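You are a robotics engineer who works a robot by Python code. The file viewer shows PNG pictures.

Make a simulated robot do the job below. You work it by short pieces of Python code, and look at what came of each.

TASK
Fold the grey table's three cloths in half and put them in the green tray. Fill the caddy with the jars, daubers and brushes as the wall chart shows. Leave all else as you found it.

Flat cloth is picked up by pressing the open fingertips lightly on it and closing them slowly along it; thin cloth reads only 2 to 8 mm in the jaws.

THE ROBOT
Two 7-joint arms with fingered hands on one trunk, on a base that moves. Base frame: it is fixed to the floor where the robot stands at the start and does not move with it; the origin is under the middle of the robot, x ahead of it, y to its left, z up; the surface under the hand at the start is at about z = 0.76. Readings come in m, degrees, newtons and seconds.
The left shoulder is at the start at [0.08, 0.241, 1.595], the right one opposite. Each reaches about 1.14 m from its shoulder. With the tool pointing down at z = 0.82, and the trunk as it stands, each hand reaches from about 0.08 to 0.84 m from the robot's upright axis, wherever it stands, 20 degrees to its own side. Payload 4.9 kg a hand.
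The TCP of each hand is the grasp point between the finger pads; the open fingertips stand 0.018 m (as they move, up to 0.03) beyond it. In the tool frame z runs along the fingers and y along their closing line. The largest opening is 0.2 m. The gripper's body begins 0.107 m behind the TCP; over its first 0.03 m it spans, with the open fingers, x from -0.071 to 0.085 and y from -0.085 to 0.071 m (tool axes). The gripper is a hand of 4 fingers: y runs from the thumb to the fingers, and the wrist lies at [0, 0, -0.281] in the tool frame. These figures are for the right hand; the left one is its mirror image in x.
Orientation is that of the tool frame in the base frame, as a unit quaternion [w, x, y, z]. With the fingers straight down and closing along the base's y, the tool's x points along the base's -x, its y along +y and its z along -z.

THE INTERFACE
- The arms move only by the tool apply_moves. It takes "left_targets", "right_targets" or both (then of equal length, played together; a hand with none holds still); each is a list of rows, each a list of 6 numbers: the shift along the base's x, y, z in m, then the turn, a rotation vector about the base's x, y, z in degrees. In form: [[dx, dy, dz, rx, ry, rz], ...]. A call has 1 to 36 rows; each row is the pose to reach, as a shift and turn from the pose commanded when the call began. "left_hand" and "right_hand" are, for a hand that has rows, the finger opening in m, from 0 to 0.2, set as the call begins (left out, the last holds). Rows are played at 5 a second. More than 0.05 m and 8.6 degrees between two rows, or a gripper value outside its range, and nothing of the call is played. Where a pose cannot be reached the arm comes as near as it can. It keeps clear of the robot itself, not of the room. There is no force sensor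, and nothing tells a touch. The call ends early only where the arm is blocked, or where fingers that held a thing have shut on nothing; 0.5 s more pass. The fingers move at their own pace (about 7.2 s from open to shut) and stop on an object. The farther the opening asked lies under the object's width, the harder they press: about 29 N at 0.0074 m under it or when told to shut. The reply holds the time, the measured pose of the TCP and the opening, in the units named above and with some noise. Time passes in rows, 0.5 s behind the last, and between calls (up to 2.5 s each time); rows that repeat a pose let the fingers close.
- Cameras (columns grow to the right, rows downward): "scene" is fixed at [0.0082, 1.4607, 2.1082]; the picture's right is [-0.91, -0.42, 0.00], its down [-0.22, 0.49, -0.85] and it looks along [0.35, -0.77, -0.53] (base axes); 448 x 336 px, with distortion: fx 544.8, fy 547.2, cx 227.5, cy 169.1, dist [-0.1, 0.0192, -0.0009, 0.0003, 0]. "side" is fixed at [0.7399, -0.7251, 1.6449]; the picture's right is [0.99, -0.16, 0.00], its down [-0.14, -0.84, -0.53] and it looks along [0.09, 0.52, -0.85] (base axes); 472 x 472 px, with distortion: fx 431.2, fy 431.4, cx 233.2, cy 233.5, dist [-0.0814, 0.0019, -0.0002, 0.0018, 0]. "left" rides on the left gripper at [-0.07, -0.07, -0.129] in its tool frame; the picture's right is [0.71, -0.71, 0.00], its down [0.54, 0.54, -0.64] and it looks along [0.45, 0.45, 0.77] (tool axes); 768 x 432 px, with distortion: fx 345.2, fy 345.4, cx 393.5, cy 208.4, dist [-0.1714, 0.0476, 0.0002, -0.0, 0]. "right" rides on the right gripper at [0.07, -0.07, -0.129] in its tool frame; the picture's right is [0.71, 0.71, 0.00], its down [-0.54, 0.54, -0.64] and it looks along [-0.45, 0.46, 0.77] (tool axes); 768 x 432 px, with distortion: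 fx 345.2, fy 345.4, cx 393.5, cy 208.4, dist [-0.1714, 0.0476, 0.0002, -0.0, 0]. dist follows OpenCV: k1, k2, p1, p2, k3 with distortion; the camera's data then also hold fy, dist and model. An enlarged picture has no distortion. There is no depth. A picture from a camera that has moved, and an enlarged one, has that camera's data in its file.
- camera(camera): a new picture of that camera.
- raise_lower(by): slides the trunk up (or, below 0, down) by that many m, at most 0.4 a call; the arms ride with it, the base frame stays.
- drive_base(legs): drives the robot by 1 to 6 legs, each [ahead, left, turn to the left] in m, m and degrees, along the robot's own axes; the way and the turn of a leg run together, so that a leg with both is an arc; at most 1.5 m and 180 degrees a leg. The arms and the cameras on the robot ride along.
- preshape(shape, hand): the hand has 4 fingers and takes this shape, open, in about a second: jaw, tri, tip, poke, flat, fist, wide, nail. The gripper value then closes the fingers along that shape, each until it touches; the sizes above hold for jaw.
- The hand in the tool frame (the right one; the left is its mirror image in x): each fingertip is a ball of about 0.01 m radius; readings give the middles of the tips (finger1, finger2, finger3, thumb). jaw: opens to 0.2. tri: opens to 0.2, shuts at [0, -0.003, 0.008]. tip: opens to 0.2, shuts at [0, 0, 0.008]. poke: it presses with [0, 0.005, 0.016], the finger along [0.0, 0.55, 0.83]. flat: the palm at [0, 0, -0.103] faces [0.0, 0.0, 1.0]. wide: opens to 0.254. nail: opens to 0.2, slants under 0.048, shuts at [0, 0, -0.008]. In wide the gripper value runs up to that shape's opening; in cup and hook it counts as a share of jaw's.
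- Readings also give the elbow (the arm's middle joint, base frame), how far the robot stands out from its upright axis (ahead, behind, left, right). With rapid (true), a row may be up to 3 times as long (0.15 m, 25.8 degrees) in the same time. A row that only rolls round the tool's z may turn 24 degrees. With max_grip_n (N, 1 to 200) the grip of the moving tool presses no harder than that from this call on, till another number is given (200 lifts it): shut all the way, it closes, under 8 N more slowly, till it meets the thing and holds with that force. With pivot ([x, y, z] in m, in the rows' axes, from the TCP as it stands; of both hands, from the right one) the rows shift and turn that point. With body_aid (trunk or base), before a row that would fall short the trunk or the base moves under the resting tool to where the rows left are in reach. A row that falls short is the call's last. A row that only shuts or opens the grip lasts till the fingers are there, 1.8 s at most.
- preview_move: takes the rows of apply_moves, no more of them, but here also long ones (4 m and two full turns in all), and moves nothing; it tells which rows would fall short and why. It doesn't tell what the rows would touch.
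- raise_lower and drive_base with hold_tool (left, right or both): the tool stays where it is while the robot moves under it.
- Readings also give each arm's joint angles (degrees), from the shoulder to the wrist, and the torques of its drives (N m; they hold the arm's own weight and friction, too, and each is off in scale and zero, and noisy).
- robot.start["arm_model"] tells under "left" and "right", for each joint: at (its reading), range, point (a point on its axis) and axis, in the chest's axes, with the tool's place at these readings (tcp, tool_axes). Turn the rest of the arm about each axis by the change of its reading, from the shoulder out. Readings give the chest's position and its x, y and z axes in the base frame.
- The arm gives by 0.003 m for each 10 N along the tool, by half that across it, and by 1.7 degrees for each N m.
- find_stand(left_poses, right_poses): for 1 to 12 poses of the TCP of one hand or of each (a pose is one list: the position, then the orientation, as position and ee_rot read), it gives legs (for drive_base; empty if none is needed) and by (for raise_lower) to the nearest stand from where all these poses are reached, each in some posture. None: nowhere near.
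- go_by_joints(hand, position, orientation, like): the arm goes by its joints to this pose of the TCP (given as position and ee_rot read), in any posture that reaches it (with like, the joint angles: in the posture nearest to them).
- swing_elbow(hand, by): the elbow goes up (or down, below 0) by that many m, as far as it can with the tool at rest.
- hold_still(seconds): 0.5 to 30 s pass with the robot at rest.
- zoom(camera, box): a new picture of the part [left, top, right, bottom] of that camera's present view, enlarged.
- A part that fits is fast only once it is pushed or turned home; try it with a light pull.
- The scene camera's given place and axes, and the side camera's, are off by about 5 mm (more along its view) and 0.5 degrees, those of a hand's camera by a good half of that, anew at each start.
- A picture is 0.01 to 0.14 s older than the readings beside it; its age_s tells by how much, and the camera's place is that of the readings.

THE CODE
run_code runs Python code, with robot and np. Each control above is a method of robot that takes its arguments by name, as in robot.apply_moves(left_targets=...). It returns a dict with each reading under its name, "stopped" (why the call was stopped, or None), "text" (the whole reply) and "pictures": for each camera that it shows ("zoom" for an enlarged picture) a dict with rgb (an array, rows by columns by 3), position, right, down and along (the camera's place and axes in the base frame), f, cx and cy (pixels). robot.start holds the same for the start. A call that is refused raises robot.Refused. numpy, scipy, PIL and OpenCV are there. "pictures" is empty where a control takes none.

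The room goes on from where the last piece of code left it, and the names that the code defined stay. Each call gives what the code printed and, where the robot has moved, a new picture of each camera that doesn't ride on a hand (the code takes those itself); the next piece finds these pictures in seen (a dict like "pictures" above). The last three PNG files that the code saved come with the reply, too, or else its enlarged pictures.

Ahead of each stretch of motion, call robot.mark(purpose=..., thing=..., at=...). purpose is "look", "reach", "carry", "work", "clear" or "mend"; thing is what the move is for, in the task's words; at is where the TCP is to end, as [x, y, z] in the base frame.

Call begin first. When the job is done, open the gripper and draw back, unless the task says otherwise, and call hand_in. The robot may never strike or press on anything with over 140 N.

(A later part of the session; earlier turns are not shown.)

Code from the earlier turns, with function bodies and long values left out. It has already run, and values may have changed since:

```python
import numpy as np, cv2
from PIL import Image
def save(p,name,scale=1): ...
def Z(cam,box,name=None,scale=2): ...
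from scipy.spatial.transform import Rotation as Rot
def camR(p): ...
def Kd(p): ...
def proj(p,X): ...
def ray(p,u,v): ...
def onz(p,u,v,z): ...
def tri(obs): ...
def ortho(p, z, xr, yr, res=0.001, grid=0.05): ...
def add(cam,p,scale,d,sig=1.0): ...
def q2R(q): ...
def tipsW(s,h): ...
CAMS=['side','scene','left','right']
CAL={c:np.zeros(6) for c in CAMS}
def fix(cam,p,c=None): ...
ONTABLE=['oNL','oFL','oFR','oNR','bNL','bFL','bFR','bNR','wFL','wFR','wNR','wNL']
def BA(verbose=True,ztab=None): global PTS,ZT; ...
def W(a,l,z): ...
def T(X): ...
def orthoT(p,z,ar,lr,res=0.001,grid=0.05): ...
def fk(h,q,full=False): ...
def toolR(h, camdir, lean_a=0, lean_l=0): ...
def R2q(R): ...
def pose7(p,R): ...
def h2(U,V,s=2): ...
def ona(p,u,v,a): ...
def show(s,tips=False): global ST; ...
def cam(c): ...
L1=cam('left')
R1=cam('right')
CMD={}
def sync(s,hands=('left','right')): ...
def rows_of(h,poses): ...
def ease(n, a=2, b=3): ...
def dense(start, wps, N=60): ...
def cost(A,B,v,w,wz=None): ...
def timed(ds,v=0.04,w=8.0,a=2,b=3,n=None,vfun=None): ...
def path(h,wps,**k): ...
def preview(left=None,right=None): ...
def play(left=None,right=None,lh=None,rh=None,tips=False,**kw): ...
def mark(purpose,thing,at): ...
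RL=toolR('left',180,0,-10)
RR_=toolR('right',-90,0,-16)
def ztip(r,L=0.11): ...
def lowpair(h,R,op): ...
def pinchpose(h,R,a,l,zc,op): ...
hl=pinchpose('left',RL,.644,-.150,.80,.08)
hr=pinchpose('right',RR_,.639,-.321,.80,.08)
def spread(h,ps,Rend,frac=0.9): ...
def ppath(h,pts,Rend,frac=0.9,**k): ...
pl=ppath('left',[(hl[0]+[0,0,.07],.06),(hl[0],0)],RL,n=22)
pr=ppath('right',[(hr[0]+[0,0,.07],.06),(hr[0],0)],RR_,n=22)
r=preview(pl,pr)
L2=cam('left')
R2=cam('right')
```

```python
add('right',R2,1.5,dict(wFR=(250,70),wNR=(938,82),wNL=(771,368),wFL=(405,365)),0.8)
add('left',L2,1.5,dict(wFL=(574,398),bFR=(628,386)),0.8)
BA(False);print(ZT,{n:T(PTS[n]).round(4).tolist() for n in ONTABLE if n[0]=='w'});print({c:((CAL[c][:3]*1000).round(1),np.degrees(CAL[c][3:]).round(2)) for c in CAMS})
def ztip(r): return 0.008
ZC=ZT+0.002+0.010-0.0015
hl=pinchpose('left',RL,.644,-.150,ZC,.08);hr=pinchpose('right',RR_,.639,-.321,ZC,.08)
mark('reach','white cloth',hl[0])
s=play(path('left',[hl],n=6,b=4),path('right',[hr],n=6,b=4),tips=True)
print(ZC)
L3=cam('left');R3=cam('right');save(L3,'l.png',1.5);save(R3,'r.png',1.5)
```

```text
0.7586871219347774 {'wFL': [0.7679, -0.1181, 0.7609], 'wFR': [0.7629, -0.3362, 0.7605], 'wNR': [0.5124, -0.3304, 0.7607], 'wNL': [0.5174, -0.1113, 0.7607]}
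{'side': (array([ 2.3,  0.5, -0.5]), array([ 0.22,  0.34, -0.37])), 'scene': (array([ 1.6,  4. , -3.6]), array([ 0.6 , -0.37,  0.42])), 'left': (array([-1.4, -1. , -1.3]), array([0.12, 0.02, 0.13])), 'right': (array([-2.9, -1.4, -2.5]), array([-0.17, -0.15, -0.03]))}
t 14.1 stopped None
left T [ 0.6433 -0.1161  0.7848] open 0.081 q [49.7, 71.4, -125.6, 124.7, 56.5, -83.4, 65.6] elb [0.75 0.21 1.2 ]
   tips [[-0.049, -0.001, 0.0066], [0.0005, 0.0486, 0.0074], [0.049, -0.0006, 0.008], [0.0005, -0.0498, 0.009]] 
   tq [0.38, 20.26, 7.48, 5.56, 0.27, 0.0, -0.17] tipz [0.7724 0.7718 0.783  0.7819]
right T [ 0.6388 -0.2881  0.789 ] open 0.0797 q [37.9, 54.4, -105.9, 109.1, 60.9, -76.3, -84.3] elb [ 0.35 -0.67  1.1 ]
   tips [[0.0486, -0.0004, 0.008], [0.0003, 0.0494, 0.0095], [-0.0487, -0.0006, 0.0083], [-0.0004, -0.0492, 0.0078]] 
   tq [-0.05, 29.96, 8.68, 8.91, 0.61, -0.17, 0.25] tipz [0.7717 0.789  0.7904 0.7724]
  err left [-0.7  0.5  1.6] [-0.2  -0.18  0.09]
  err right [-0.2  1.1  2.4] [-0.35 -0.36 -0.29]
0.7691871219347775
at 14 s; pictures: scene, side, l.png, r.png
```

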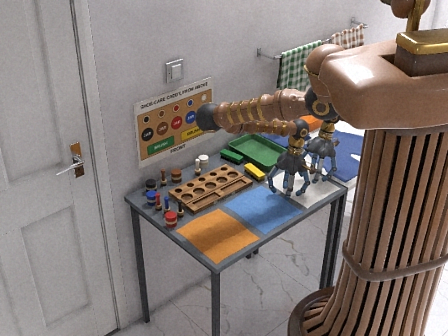

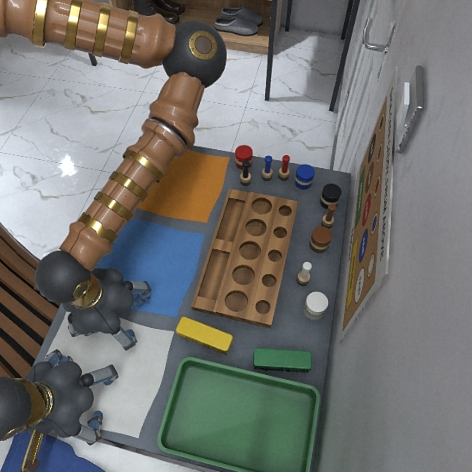

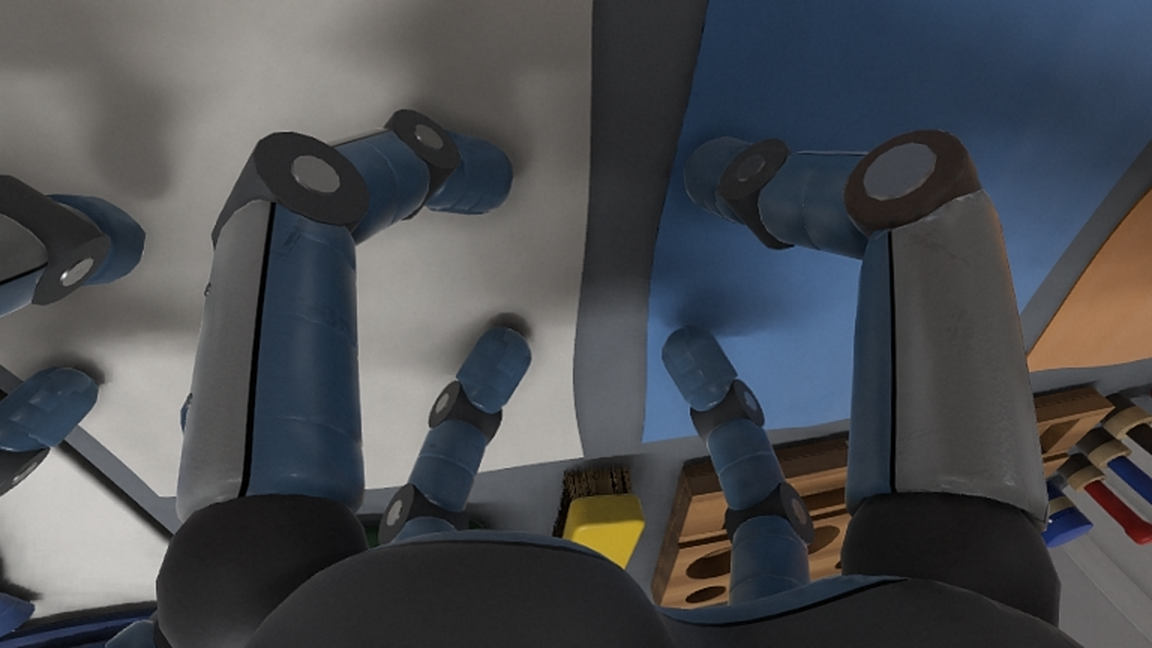

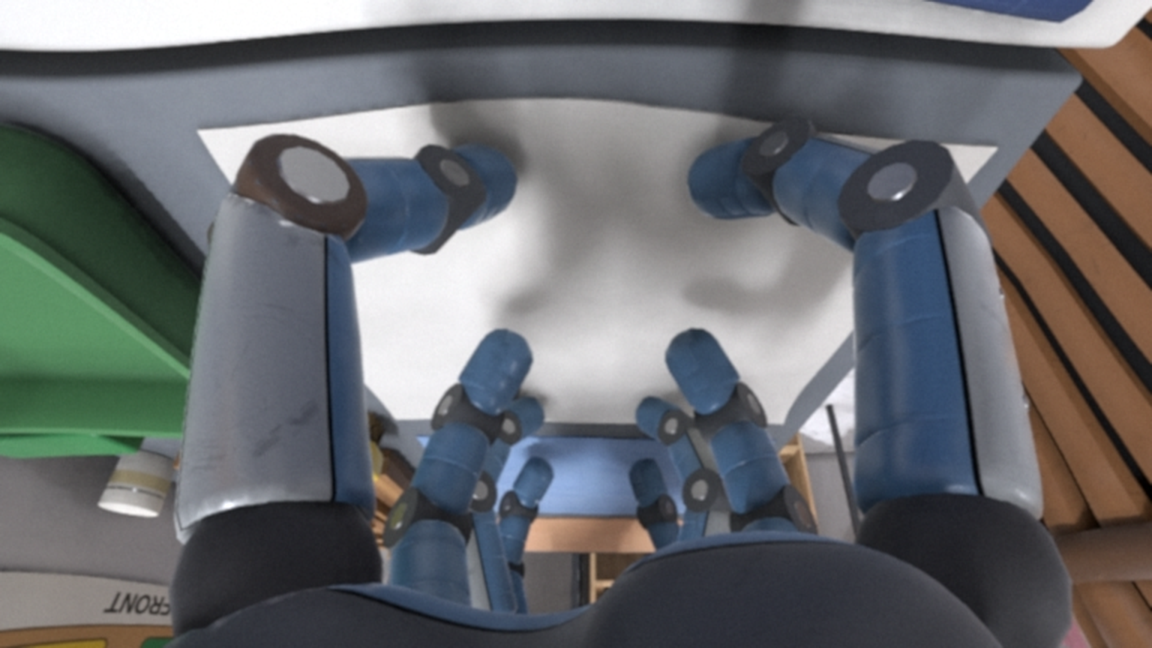

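```python
def closing(h,R,a,l,zc,o0,o1,n=None,z1=None):
    n=n or int(np.ceil((o0-o1)/0.0278/0.2))
    return [pinchpose(h,R,a,l,zc if z1 is None else zc+(z1-zc)*(i+1)/n,o0+(o1-o0)*(i+1)/n) for i in range(n)]
ZC=0.7695
pl=closing('left',RL,.644,-.150,ZC,.08,.04);pr=closing('right',RR_,.639,-.321,ZC,.08,.04)
mark('work','white cloth',pl[-1][0])
s=play(pl,pr,lh=.04,rh=.04,tips=True)
L3=cam('left');R3=cam('right');save(L3,'l.png',1.5);save(R3,'r.png',1.5)
Z('side',[10,280,190,460],'a.png')
```

```text
t 15.8 stopped stopped in row 7 (right hand): the held thing left the tool; the commanded pose is now the measured one
left T [ 0.6433 -0.1264  0.782 ] open 0.04 q [48.3, 70.6, -124.8, 123.4, 57.0, -83.9, 65.7] elb [0.75 0.2  1.19]
   tips [[-0.0278, -0.0003, 0.0064], [0.0007, 0.0269, 0.0067], [0.0291, -0.0003, 0.0077], [-0.0007, -0.0296, 0.0082]] 
   tq [-0.44, 20.28, 9.9, 6.07, -0.07, 0.15, -0.11] tipz [0.7724 0.7721 0.778  0.7775]
right T [ 0.6384 -0.2986  0.7842] open 0.0398 q [39.1, 54.4, -106.3, 108.4, 61.7, -75.8, -85.9] elb [ 0.35 -0.67  1.1 ]
   tips [[0.0268, -0.0003, 0.0067], [0.0006, 0.0285, 0.0069], [-0.0279, -0.0007, 0.0067], [0.0002, -0.0267, 0.0075]] 
   tq [0.97, 32.72, 11.9, 9.61, 0.07, 0.1, 0.24] tipz [0.7725 0.7831 0.7831 0.7717]
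  err left [-0.7  4.1  0.9] [ 0.02  0.12 -0.  ]
  err right [-0.6  4.2  1.2] [ 0.08  0.05 -0.21]
t: 15.8
left_position: [0.5428, -0.3677, 0.782]
left_ee_rot: [-0.073, 0.978, 0.19, 0.048]
left_opening: 0.04
left_shape: jaw
left_fingertips: [[-0.0278, -0.0003, 0.0064], [0.0007, 0.0269, 0.0067], [0.0291, -0.0003, 0.0077], [-0.0007, -0.0296, 0.0082]]
left_joint angles: [48.3, 70.6, -124.8, 123.4, 57.0, -83.9, 65.7]
left_joint torques: [-0.44, 20.28, 9.9, 6.07, -0.07, 0.15, -0.11]
left_elbow: [0.771, -0.107, 1.194]
right_position: [0.471, -0.5243, 0.7842]
right_ee_rot: [0.078, -0.187, 0.972, 0.116]
right_opening: 0.0398
right_shape: jaw
right_fingertips: [[0.0268, -0.0003, 0.0067], [0.0006, 0.0285, 0.0069], [-0.0279, -0.0007, 0.0067], [0.0002, -0.0267, 0.0075]]
right_joint angles: [39.1, 54.4, -106.3, 108.4, 61.7, -75.8, -85.9]
right_joint torques: [0.97, 32.72, 11.9, 9.61, 0.07, 0.1, 0.24]
right_elbow: [0.057, -0.753, 1.095]
left joints allow a turn about the tool's z of: [250.0, -140.0]
right joints allow a turn about the tool's z of: [290.0, -100.0]
trunk travel left (down, up): [-0.383, 0.457]
robot x, y, heading: [0.1262, -0.1772, -47.9]
stands out: [0.58, 0.3, 0.61, 0.51]
chest position: [0.1278, -0.1815, 1.3647]
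chest axes: [[0.6704, -0.742, -0.0038], [0.742, 0.6704, -0.0004], [0.0029, -0.0025, 1.0]]
stopped in row 7 (right hand): the held thing left the tool; the commanded pose is now the measured one
at 16 s; pictures: scene, side, l.png, r.png, a.png
```

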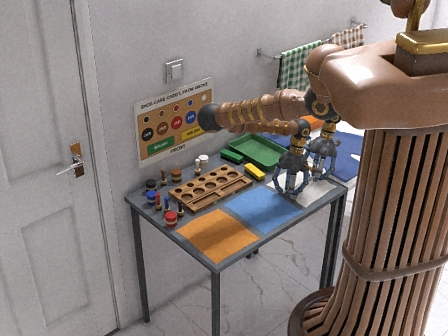

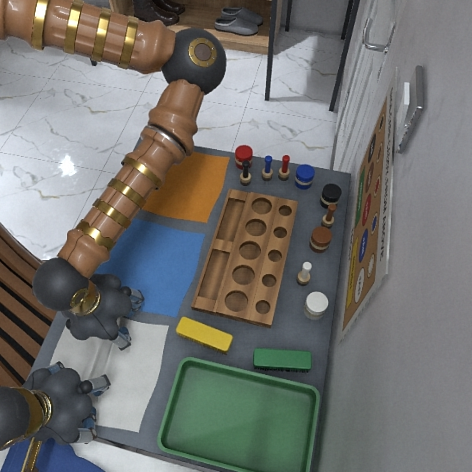

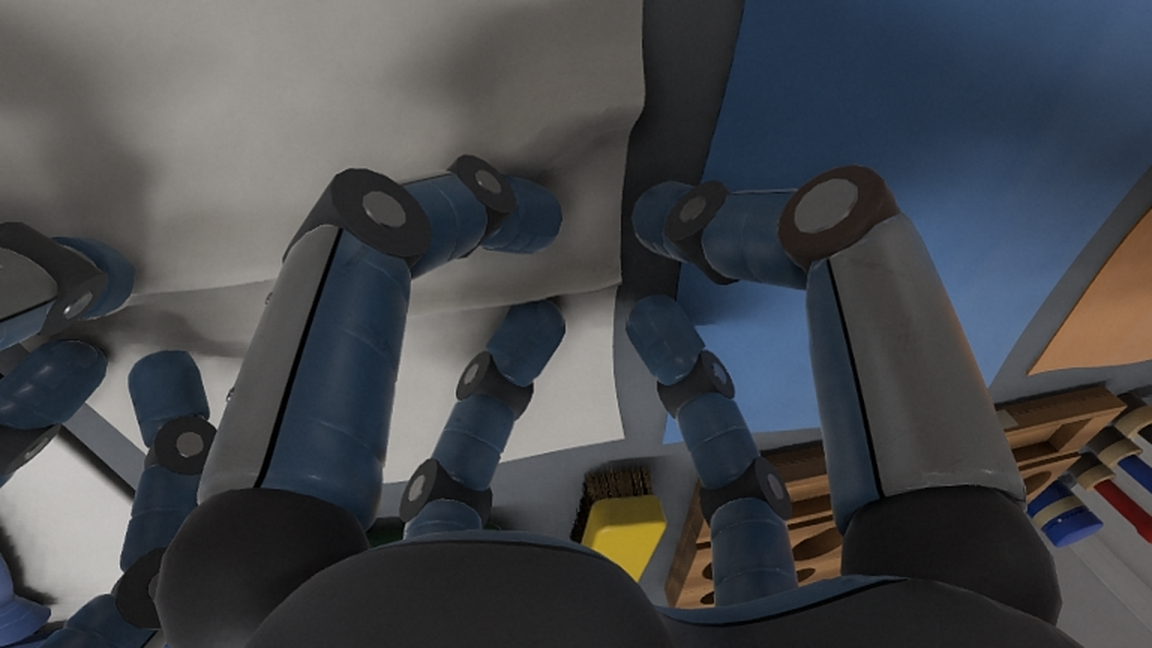

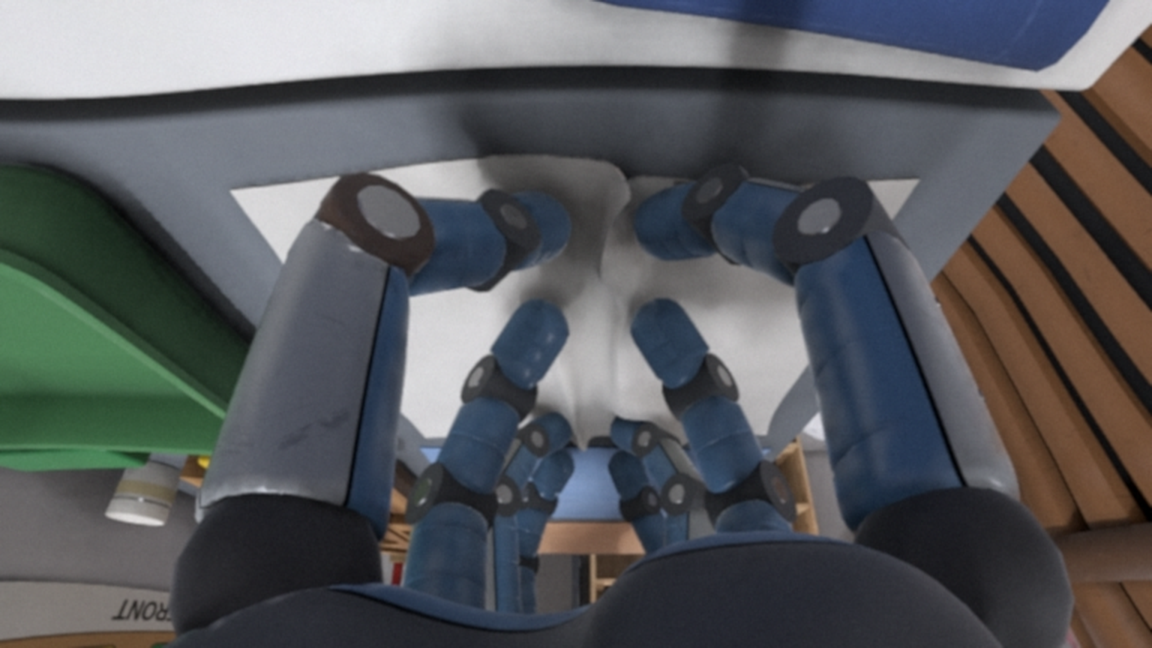

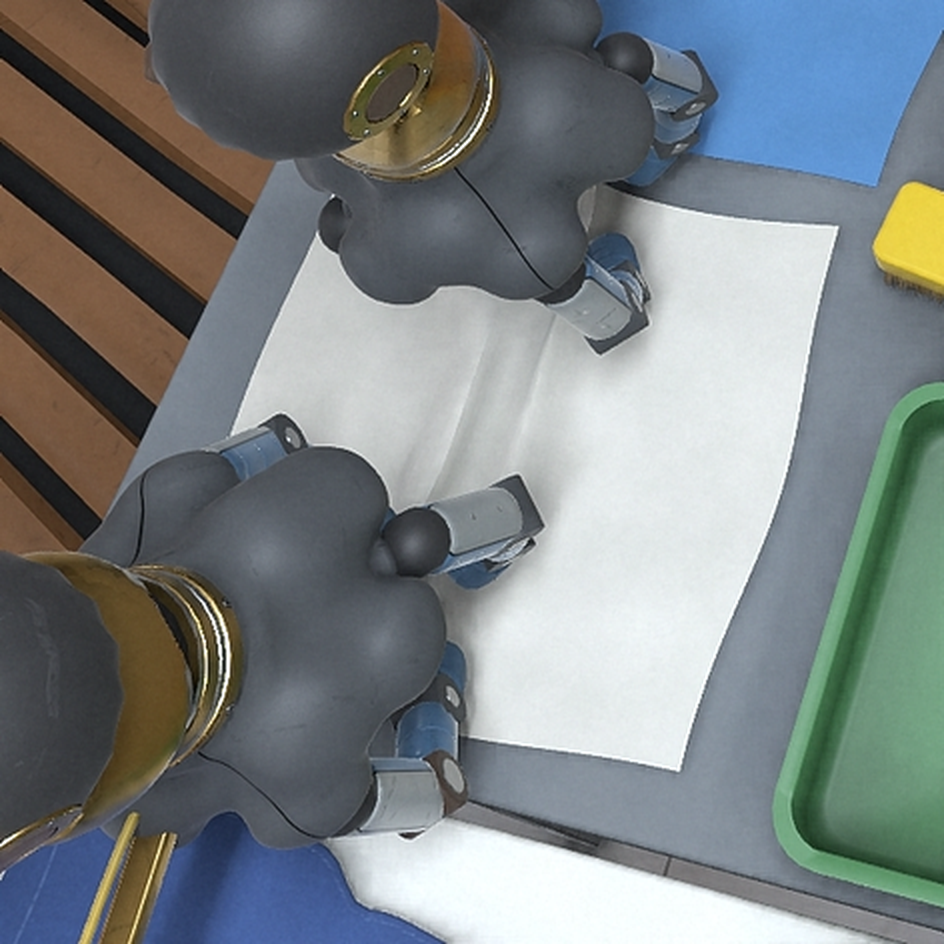

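```python
sync(ST)
Z('right',[300,60,500,200],'a.png',1.5);Z('left',[300,50,500,260],'b.png',1.5)
zs=Z('scene',[270,160,350,220],'c.png')
pp=fix('side',robot.zoom(camera='side',box=[10,280,190,460])['pictures']['zoom'])
for uv in ((838,226),(681,771)): print(T(onz(pp,*h2(*uv),.7615)))
pp=fix('right',R3)
for uv in ((231,190),(920,179)): print(T(onz(pp,*h2(*uv,1.5),.7615)))
```

```text
[ 0.75245185 -0.1079585   0.7615    ]
[ 0.76061861 -0.3269692   0.7615    ]
[ 0.75919602 -0.3269379   0.7615    ]
[ 0.53615444 -0.32921211  0.7615    ]
at 16 s; pictures: a.png, b.png, c.png
```

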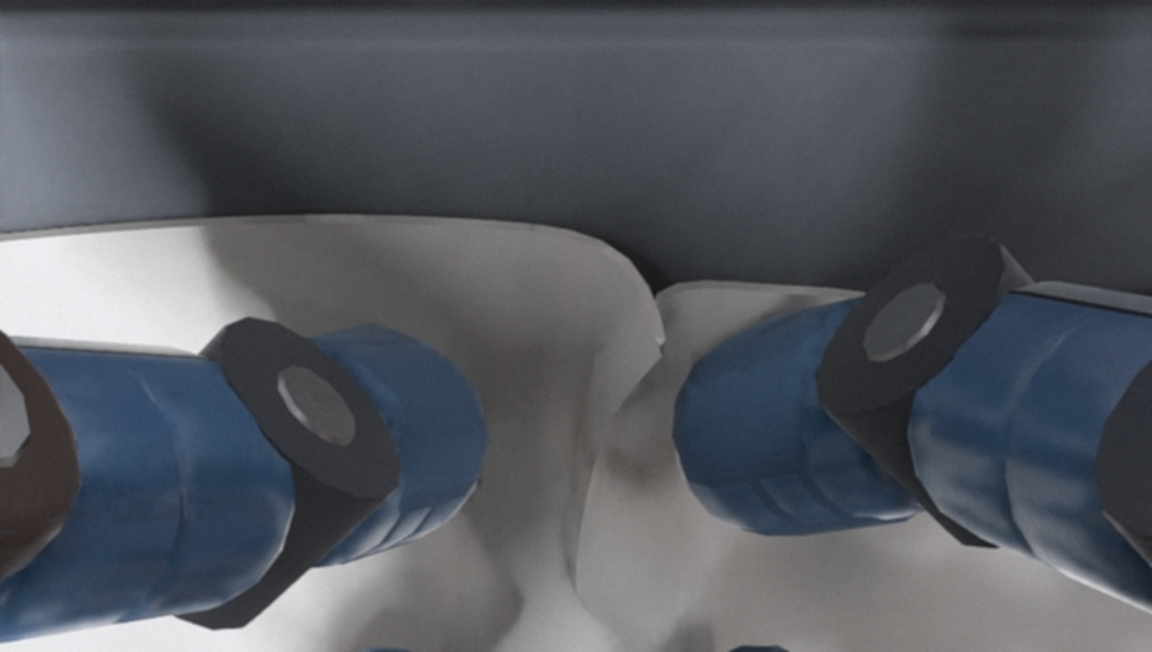

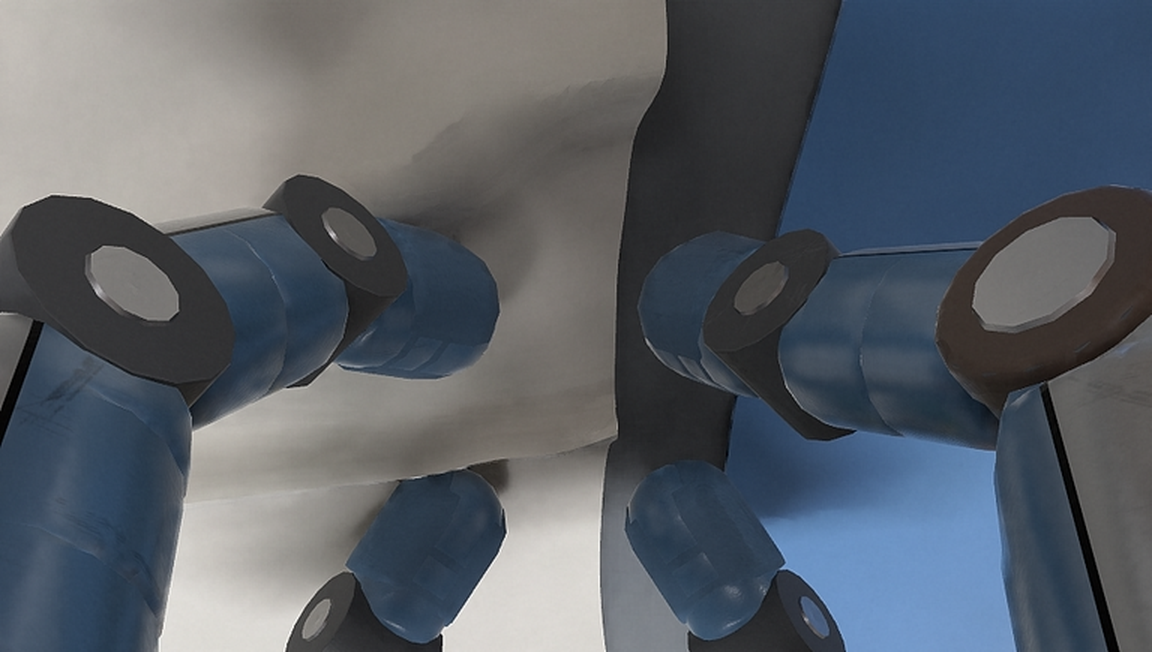

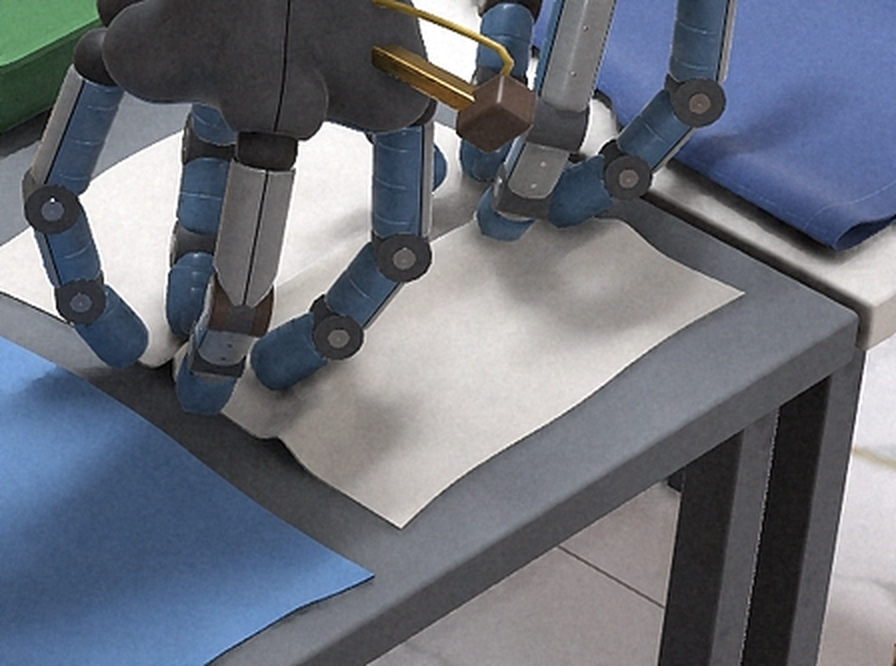

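```python
ZC=0.7700
pl=closing('left',RL,.644,-.146,ZC,.04,.006,n=7);pr=closing('right',RR_,.639,-.317,ZC,.04,.006,n=7)
pl+= [pl[-1]];pr+=[pr[-1]]
mark('work','white cloth',pl[-1][0])
s=play(pl,pr,lh=0,rh=0,tips=True)
if s['stopped']: sync(s)
Z('right',[250,60,550,300],'a.png',1.5);Z('left',[250,60,550,300],'b.png',1.5)
zs=Z('scene',[270,160,350,220],'c.png')
```

```text
t 18.2 stopped None
left T [ 0.6449 -0.1391  0.7853] open 0.0 q [46.9, 70.2, -123.5, 122.6, 57.5, -84.6, 66.0] elb [0.75 0.19 1.19]
   tips [[-0.0084, 0.0002, 0.0119], [0.0008, 0.0099, 0.0131], [0.01, -0.0011, 0.013], [-0.0002, -0.0107, 0.0129]] 
   tq [0.38, 18.12, 4.92, 4.2, 0.4, 0.54, -0.1] tipz [0.7725 0.7713 0.7739 0.7739]
right T [ 0.6403 -0.3109  0.7831] open 0.0 q [40.3, 54.8, -106.5, 108.0, 62.1, -75.4, -87.4] elb [ 0.34 -0.68  1.1 ]
   tips [[0.0129, 0.0021, 0.0083], [0.0012, 0.0071, 0.011], [-0.0098, -0.0008, 0.0112], [0.0002, -0.0112, 0.0099]] 
   tq [-0.32, 28.59, 7.75, 8.4, 0.69, -0.54, 0.18] tipz [0.773  0.7737 0.7741 0.7714]
  err left [ 0.9 -0.7  5.8] [-0.1  -0.11  0.09]
  err right [ 1.3 -0.6  2.9] [ 0.11 -0.2  -0.25]
at 21 s; pictures: scene, side, a.png, b.png, c.png
```

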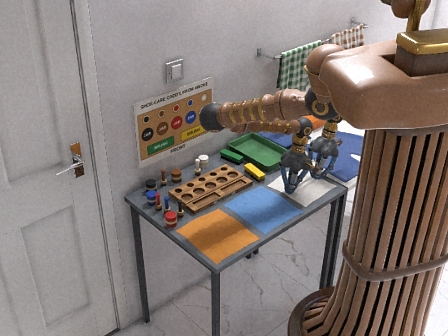

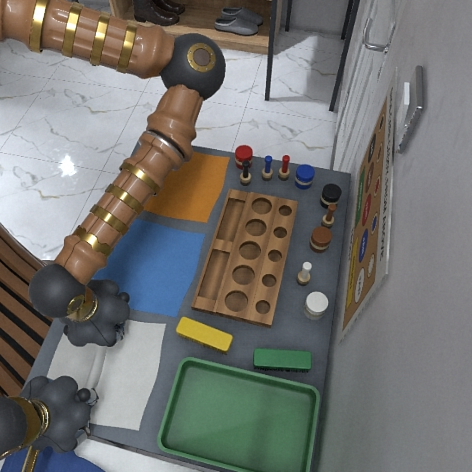

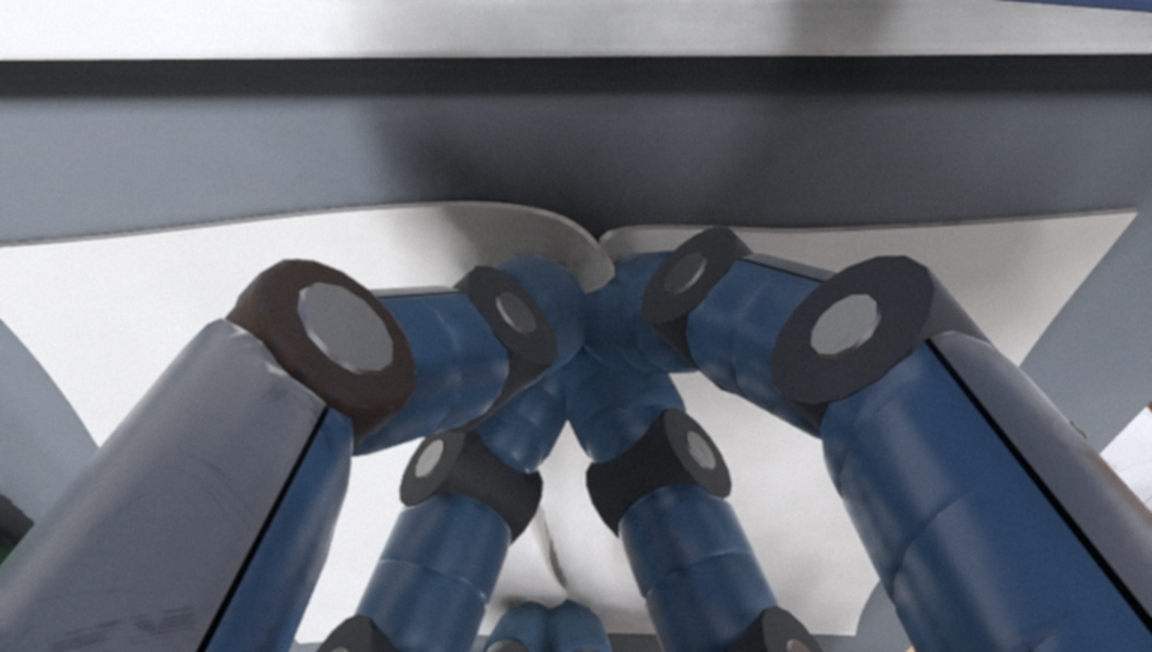

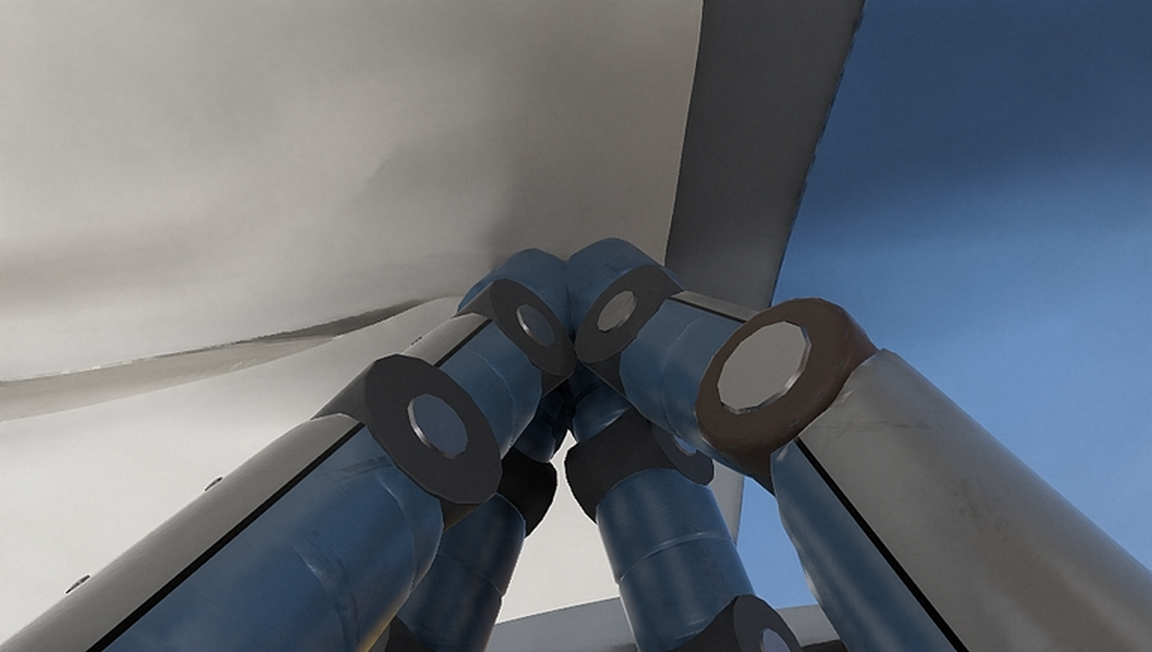

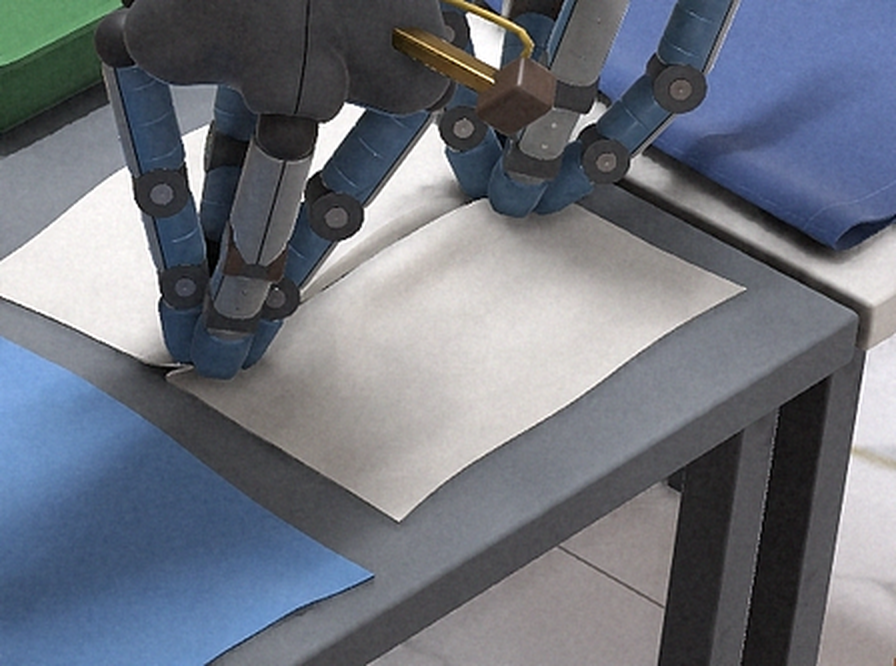

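```python
Z('side',[40,315,160,435],'d.png')
pl=path('left',[(CMD['left'][0]+[0,0,.035],RL)],n=7,a=4,b=2);pr=path('right',[(CMD['right'][0]+[0,0,.035],RR_)],n=7,a=4,b=2)
mark('work','white cloth',pl[-1][0])
s=play(pl,pr,tips=True)
if s['stopped']: sync(s)
Z('right',[250,60,550,300],'a.png',1.5)
zs=Z('scene',[270,160,350,220],'c.png')
```

```text
t 25.5 stopped None
left T [ 0.6439 -0.1388  0.8144] open 0.0 q [47.3, 71.7, -121.0, 125.5, 60.1, -86.9, 66.6] elb [0.76 0.2  1.2 ]
   tips [[-0.0115, 0.0, 0.0101], [-0.0004, 0.0123, 0.0099], [0.0115, 0.0014, 0.0096], [-0.0003, -0.0112, 0.01]] 
   tq [-0.2, 20.9, 10.11, 6.13, 0.16, -0.13, -0.13] tipz [0.8031 0.8031 0.8062 0.8059]
right T [ 0.639  -0.3109  0.8154] open 0.0 q [40.2, 56.4, -104.3, 111.2, 64.0, -78.1, -85.5] elb [ 0.35 -0.68  1.11]
   tips [[0.0129, 0.003, 0.008], [0.0006, 0.0066, 0.0109], [-0.0107, -0.0009, 0.012], [0.0006, -0.0098, 0.0085]] 
   tq [0.4, 32.68, 12.02, 10.06, 0.63, 0.47, 0.21] tipz [0.8058 0.8061 0.8058 0.8052]
  err left [-0.1 -0.5 -0.1] [ 0.02  0.12 -0.  ]
  err right [-0.  -0.6  0.2] [ 0.08  0.05 -0.21]
at 26 s; pictures: scene, side, d.png, a.png, c.png
```

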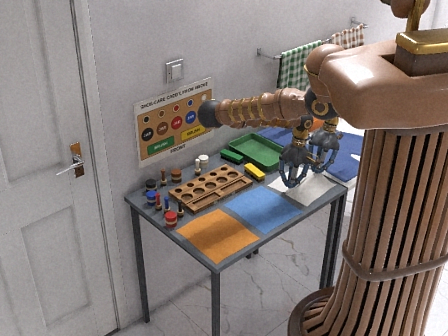

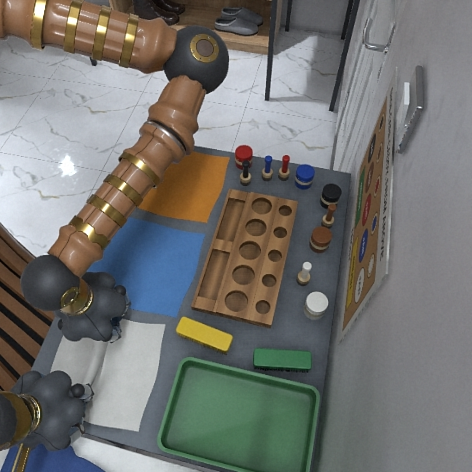

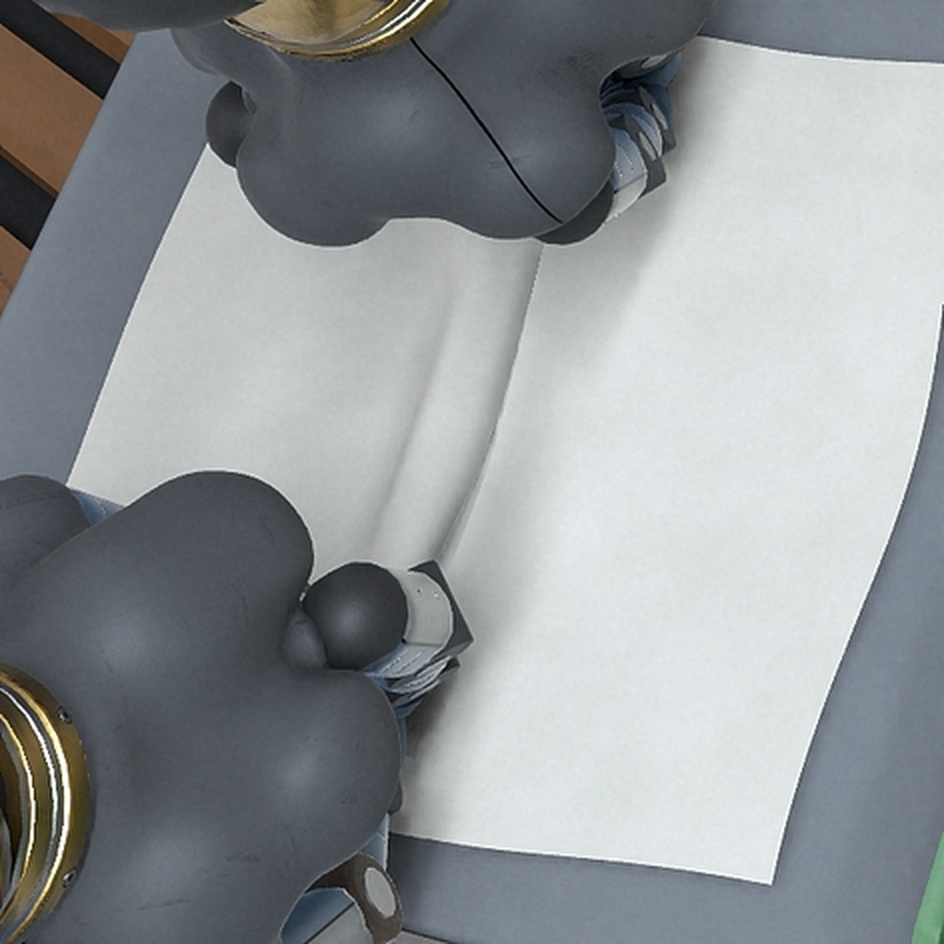

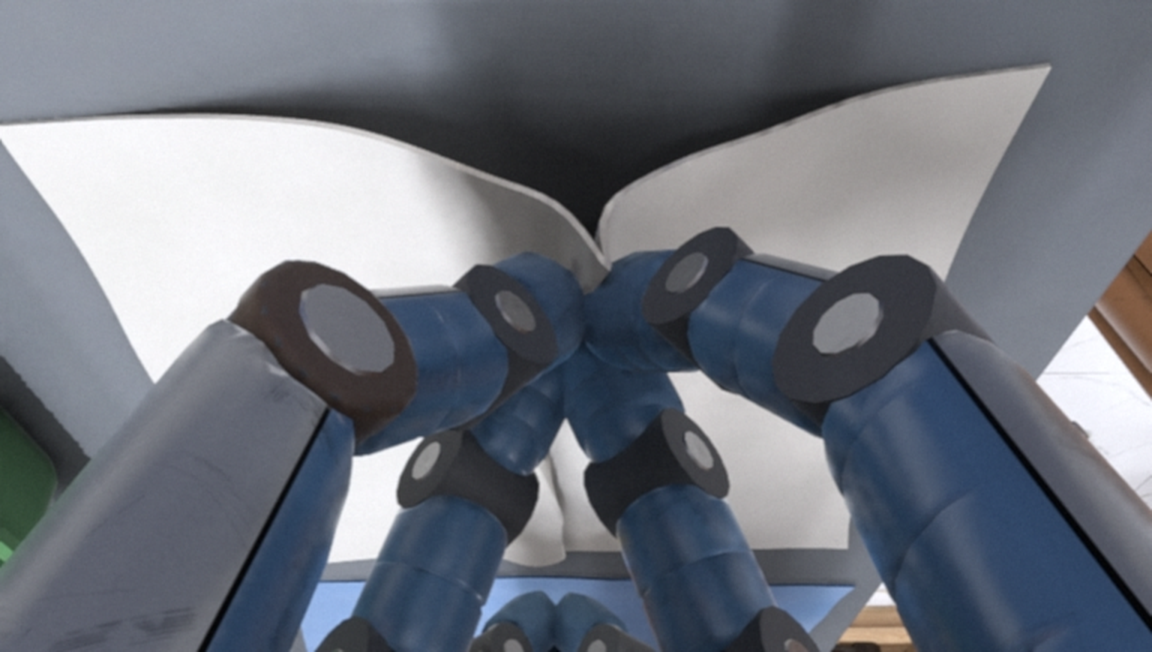

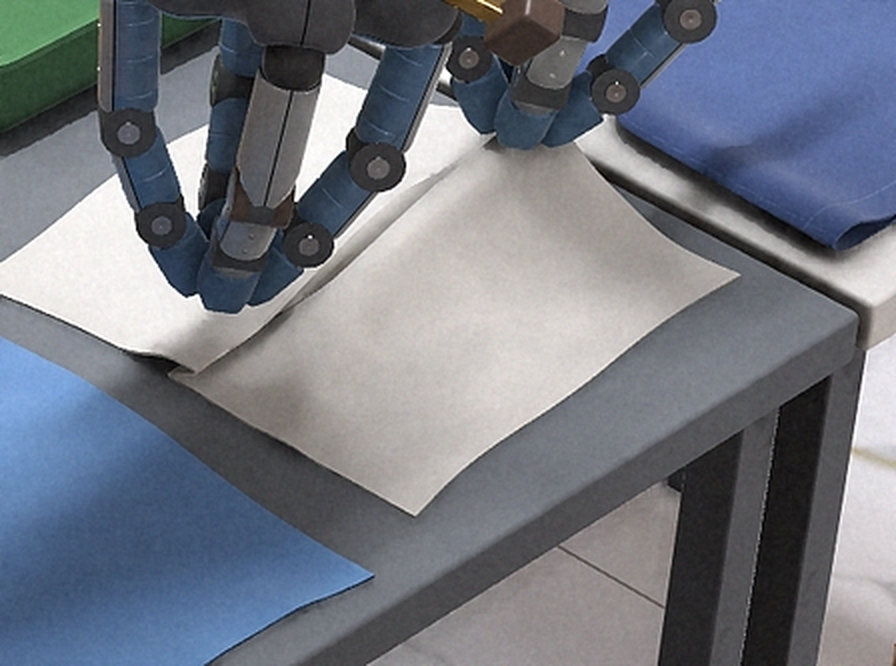

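```python
za=Z('scene',[272,178,312,208],'a.png')
zb=Z('left',[280,30,520,330],'b.png',1.5)
zc=Z('side',[40,300,180,440],'c.png')
```

```text
at 26 s; pictures: a.png, b.png, c.png
```

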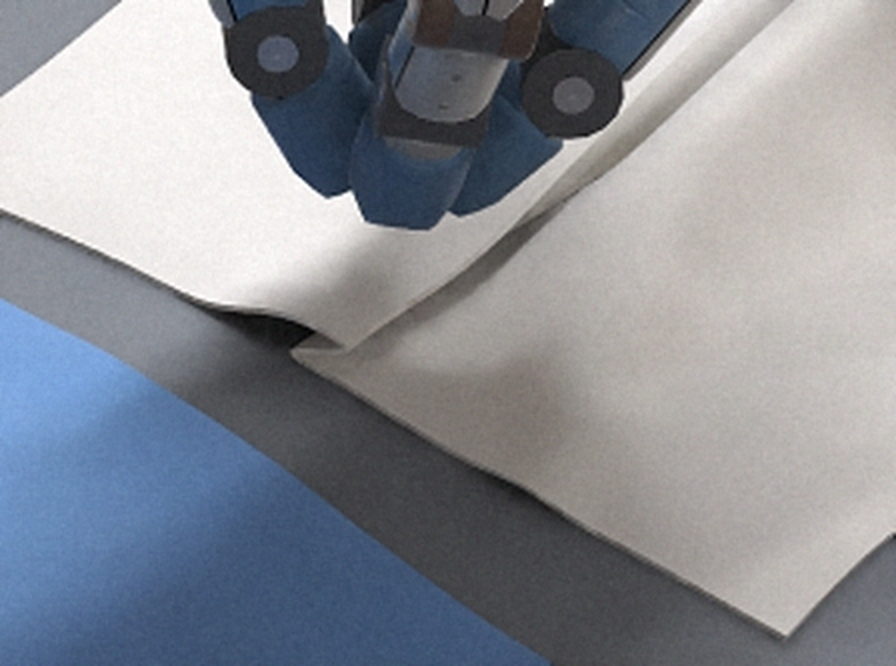

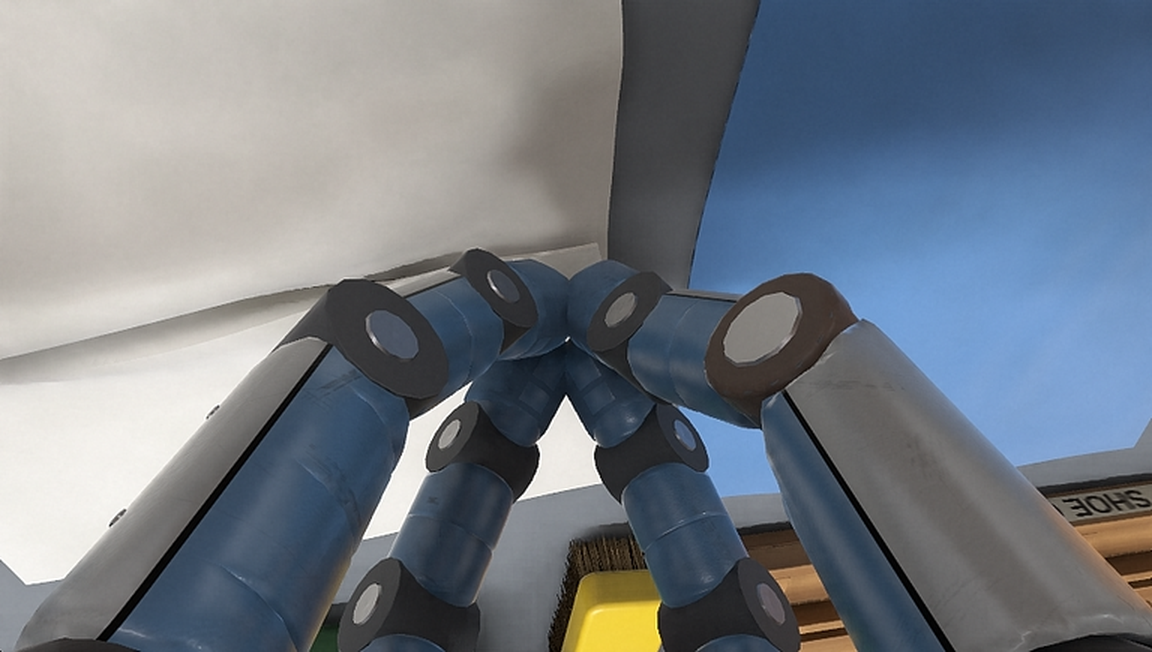

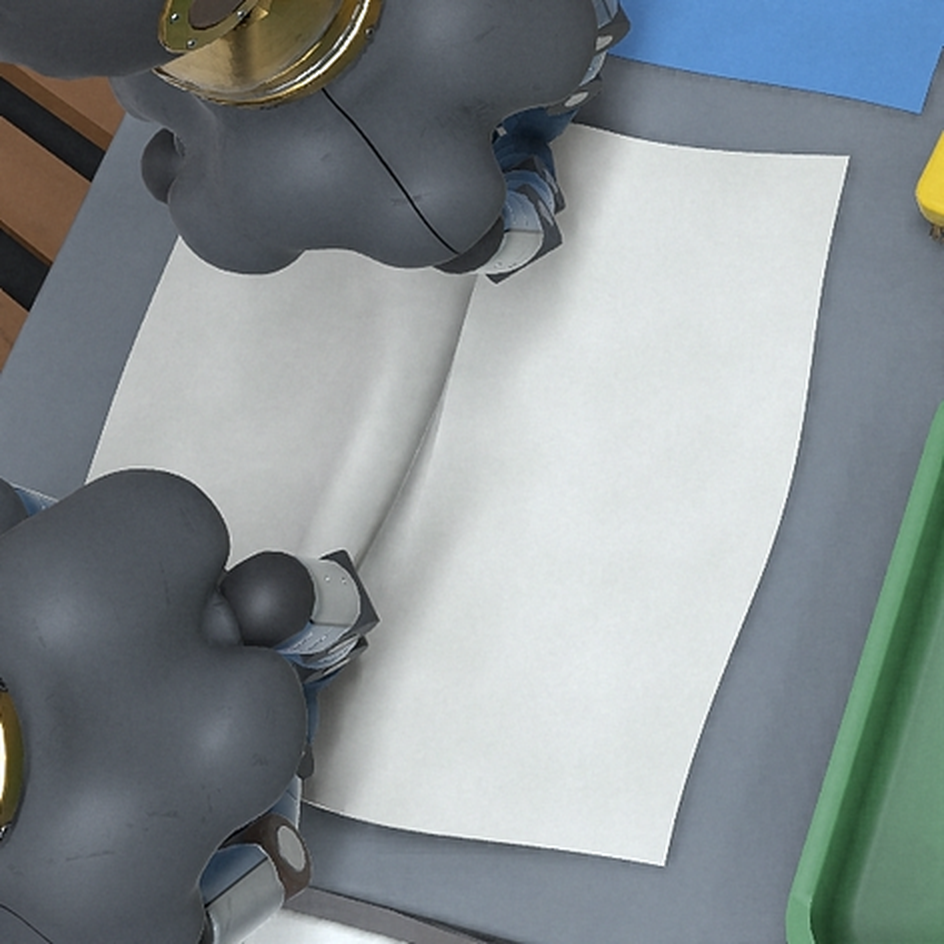

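```python
pa=fix('scene',za);pb=fix('left',zb);pc=fix('side',zc)
for nm,uv,z in (('NL',(788,638),.7615),('k',(530,492),.763),('k1',(295,352),.7625),('k2',(345,348),.768),('k3',(265,312),.77),('k4',(185,296),.763)):
    print(nm,T(onz(pa,*h2(*uv),z)).round(4))
X,e=tri([(pa,*h2(345,348)),(pb,*h2(598,243,1.5))]);print('k2',T(X),e)
for uv in ((849,156),(666,865)): print(T(onz(pc,*h2(*uv),.7615)))
Rn=cam('right');Ln=cam('left');zsc=Z('scene',[262,160,350,226])
ims=[orthoT(p,.763,(0.49,0.80),(-0.37,-0.07),0.0006,0.05) for p in (pc,fix('scene',zsc),fix('right',Rn),fix('left',Ln))]
Image.fromarray(np.vstack([np.hstack(ims[:2]),np.hstack(ims[2:])])).save('a.png')
```

```text
NL [ 0.5263 -0.1181  0.7615]
k [ 0.5875 -0.1153  0.763 ]
k1 [ 0.6482 -0.1164  0.7625]
k2 [ 0.6378 -0.1185  0.768 ]
k3 [ 0.6542 -0.1137  0.77  ]
k4 [ 0.6745 -0.1138  0.763 ]
k2 [ 0.64068336 -0.12211259  0.76474374] [0.0, 0.0]
[ 0.74464562 -0.10711052  0.7615    ]
[ 0.75987881 -0.32558598  0.7615    ]
at 26 s; pictures: a.png
```

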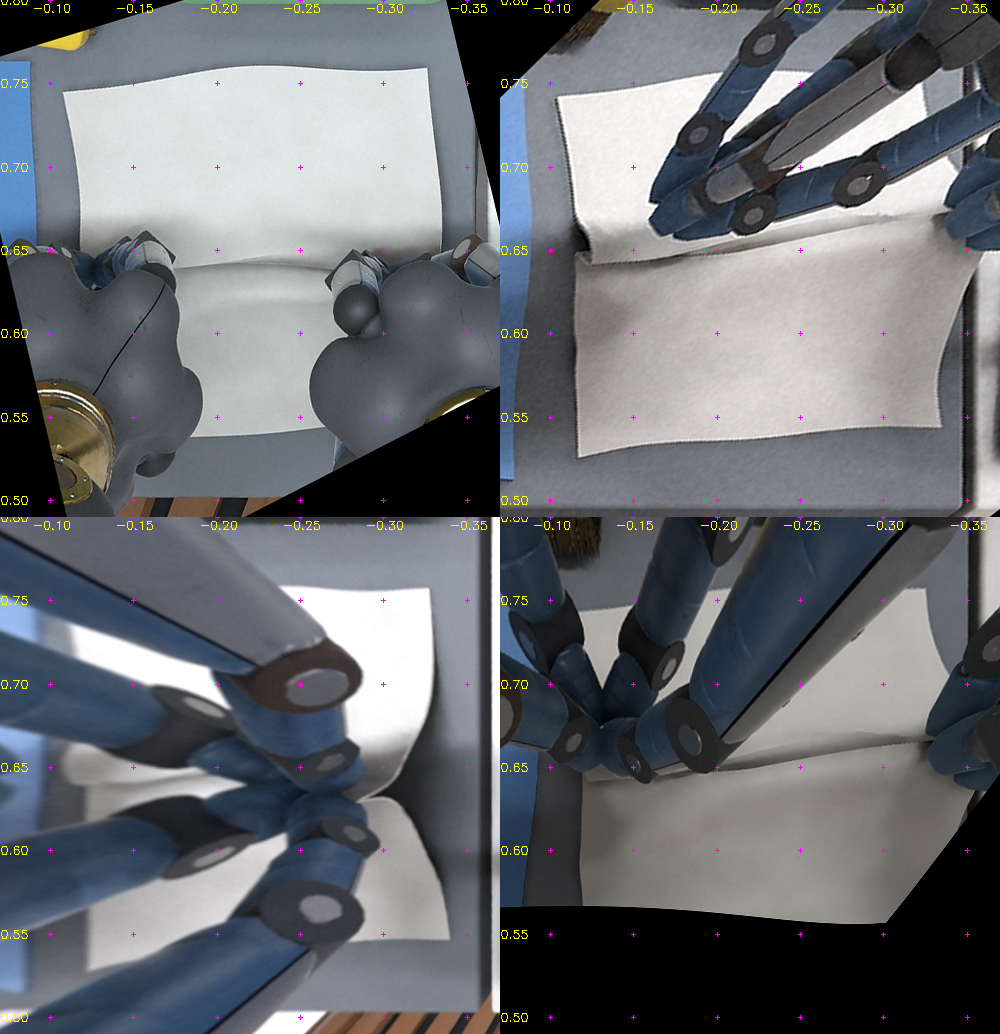

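```python
OP=.105
def opening_rows(h,R,a0,a1,l0,l1,z0,z1,o0,o1,n):
    return [pinchpose(h,R,a0+(a1-a0)*f,l0+(l1-l0)*f,z0+(z1-z0)*g,o0+(o1-o0)*f) for f,g in zip(ease(n,2,2),np.minimum(1,ease(n,2,2)*1.0))]
pl=opening_rows('left',RL,.644,.641,-.146,-.144,.805,.790,.006,OP,18)
pr=opening_rows('right',RR_,.639,.648,-.317,-.312,.805,.790,.006,OP,18)
mark('mend','white cloth',pl[-1][0])
s=play(pl,pr,lh=OP,rh=OP,tips=True)
if s['stopped']: sync(s)
def clothview(ar,lr,name='a.png',z=.762,res=0.0006):
    c=W(np.mean(ar),np.mean(lr),z);out=[]
    for cn in ('side','scene'):
        p0=fix(cn,robot.start['pictures'][cn]);uv=proj(p0,[W(a,l,z) for a in ar for l in lr]);H,Wd=p0['rgb'].shape[:2]
        box=[max(0,int(uv[:,0].min())),max(0,int(uv[:,1].min())),min(Wd,int(uv[:,0].max())+1),min(H,int(uv[:,1].max())+1)]
        out.append(fix(cn,Z(cn,box)))
    out+=[fix('right',cam('right')),fix('left',cam('left'))]
    ims=[orthoT(p,z,ar,lr,res,0.05) for p in out]
    Image.fromarray(np.vstack([np.hstack(ims[:2]),np.hstack(ims[2:])])).save(name);return out
V=clothview((0.49,0.80),(-0.37,-0.07))
save(V[2],'r.png',1.5);save(V[1],'c.png',2)
```

```text
t 30.3 stopped None
left T [ 0.641  -0.1019  0.8058] open 0.1058 q [51.8, 73.0, -124.8, 128.0, 57.7, -84.9, 65.7] elb [0.75 0.23 1.21]
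   tips [[-0.063, -0.0004, 0.0076], [0.0001, 0.0614, 0.0085], [0.0626, -0.0005, 0.0084], [-0.0002, -0.0613, 0.0075]] 
   tq [-0.29, 21.19, 10.02, 6.52, 0.28, -0.21, -0.14] tipz [0.7907 0.7898 0.8052 0.806 ]
right T [ 0.6478 -0.2717  0.8094] open 0.1037 q [35.0, 54.8, -103.0, 109.4, 62.4, -78.2, -82.4] elb [ 0.37 -0.66  1.1 ]
   tips [[0.0623, -0.0005, 0.0078], [-0.0002, 0.0623, 0.0082], [-0.0619, -0.0003, 0.0079], [0.0002, -0.0617, 0.0087]] 
   tq [0.51, 31.9, 12.34, 9.88, 0.36, 0.56, 0.27] tipz [0.7896 0.8138 0.8138 0.7889]
  err left [-0.  -0.1  0.2] [ 0.02  0.12 -0.  ]
  err right [-0.2  0.1 -0.5] [ 0.08  0.05 -0.21]
at 30 s; pictures: scene, side, a.png, r.png, c.png
```

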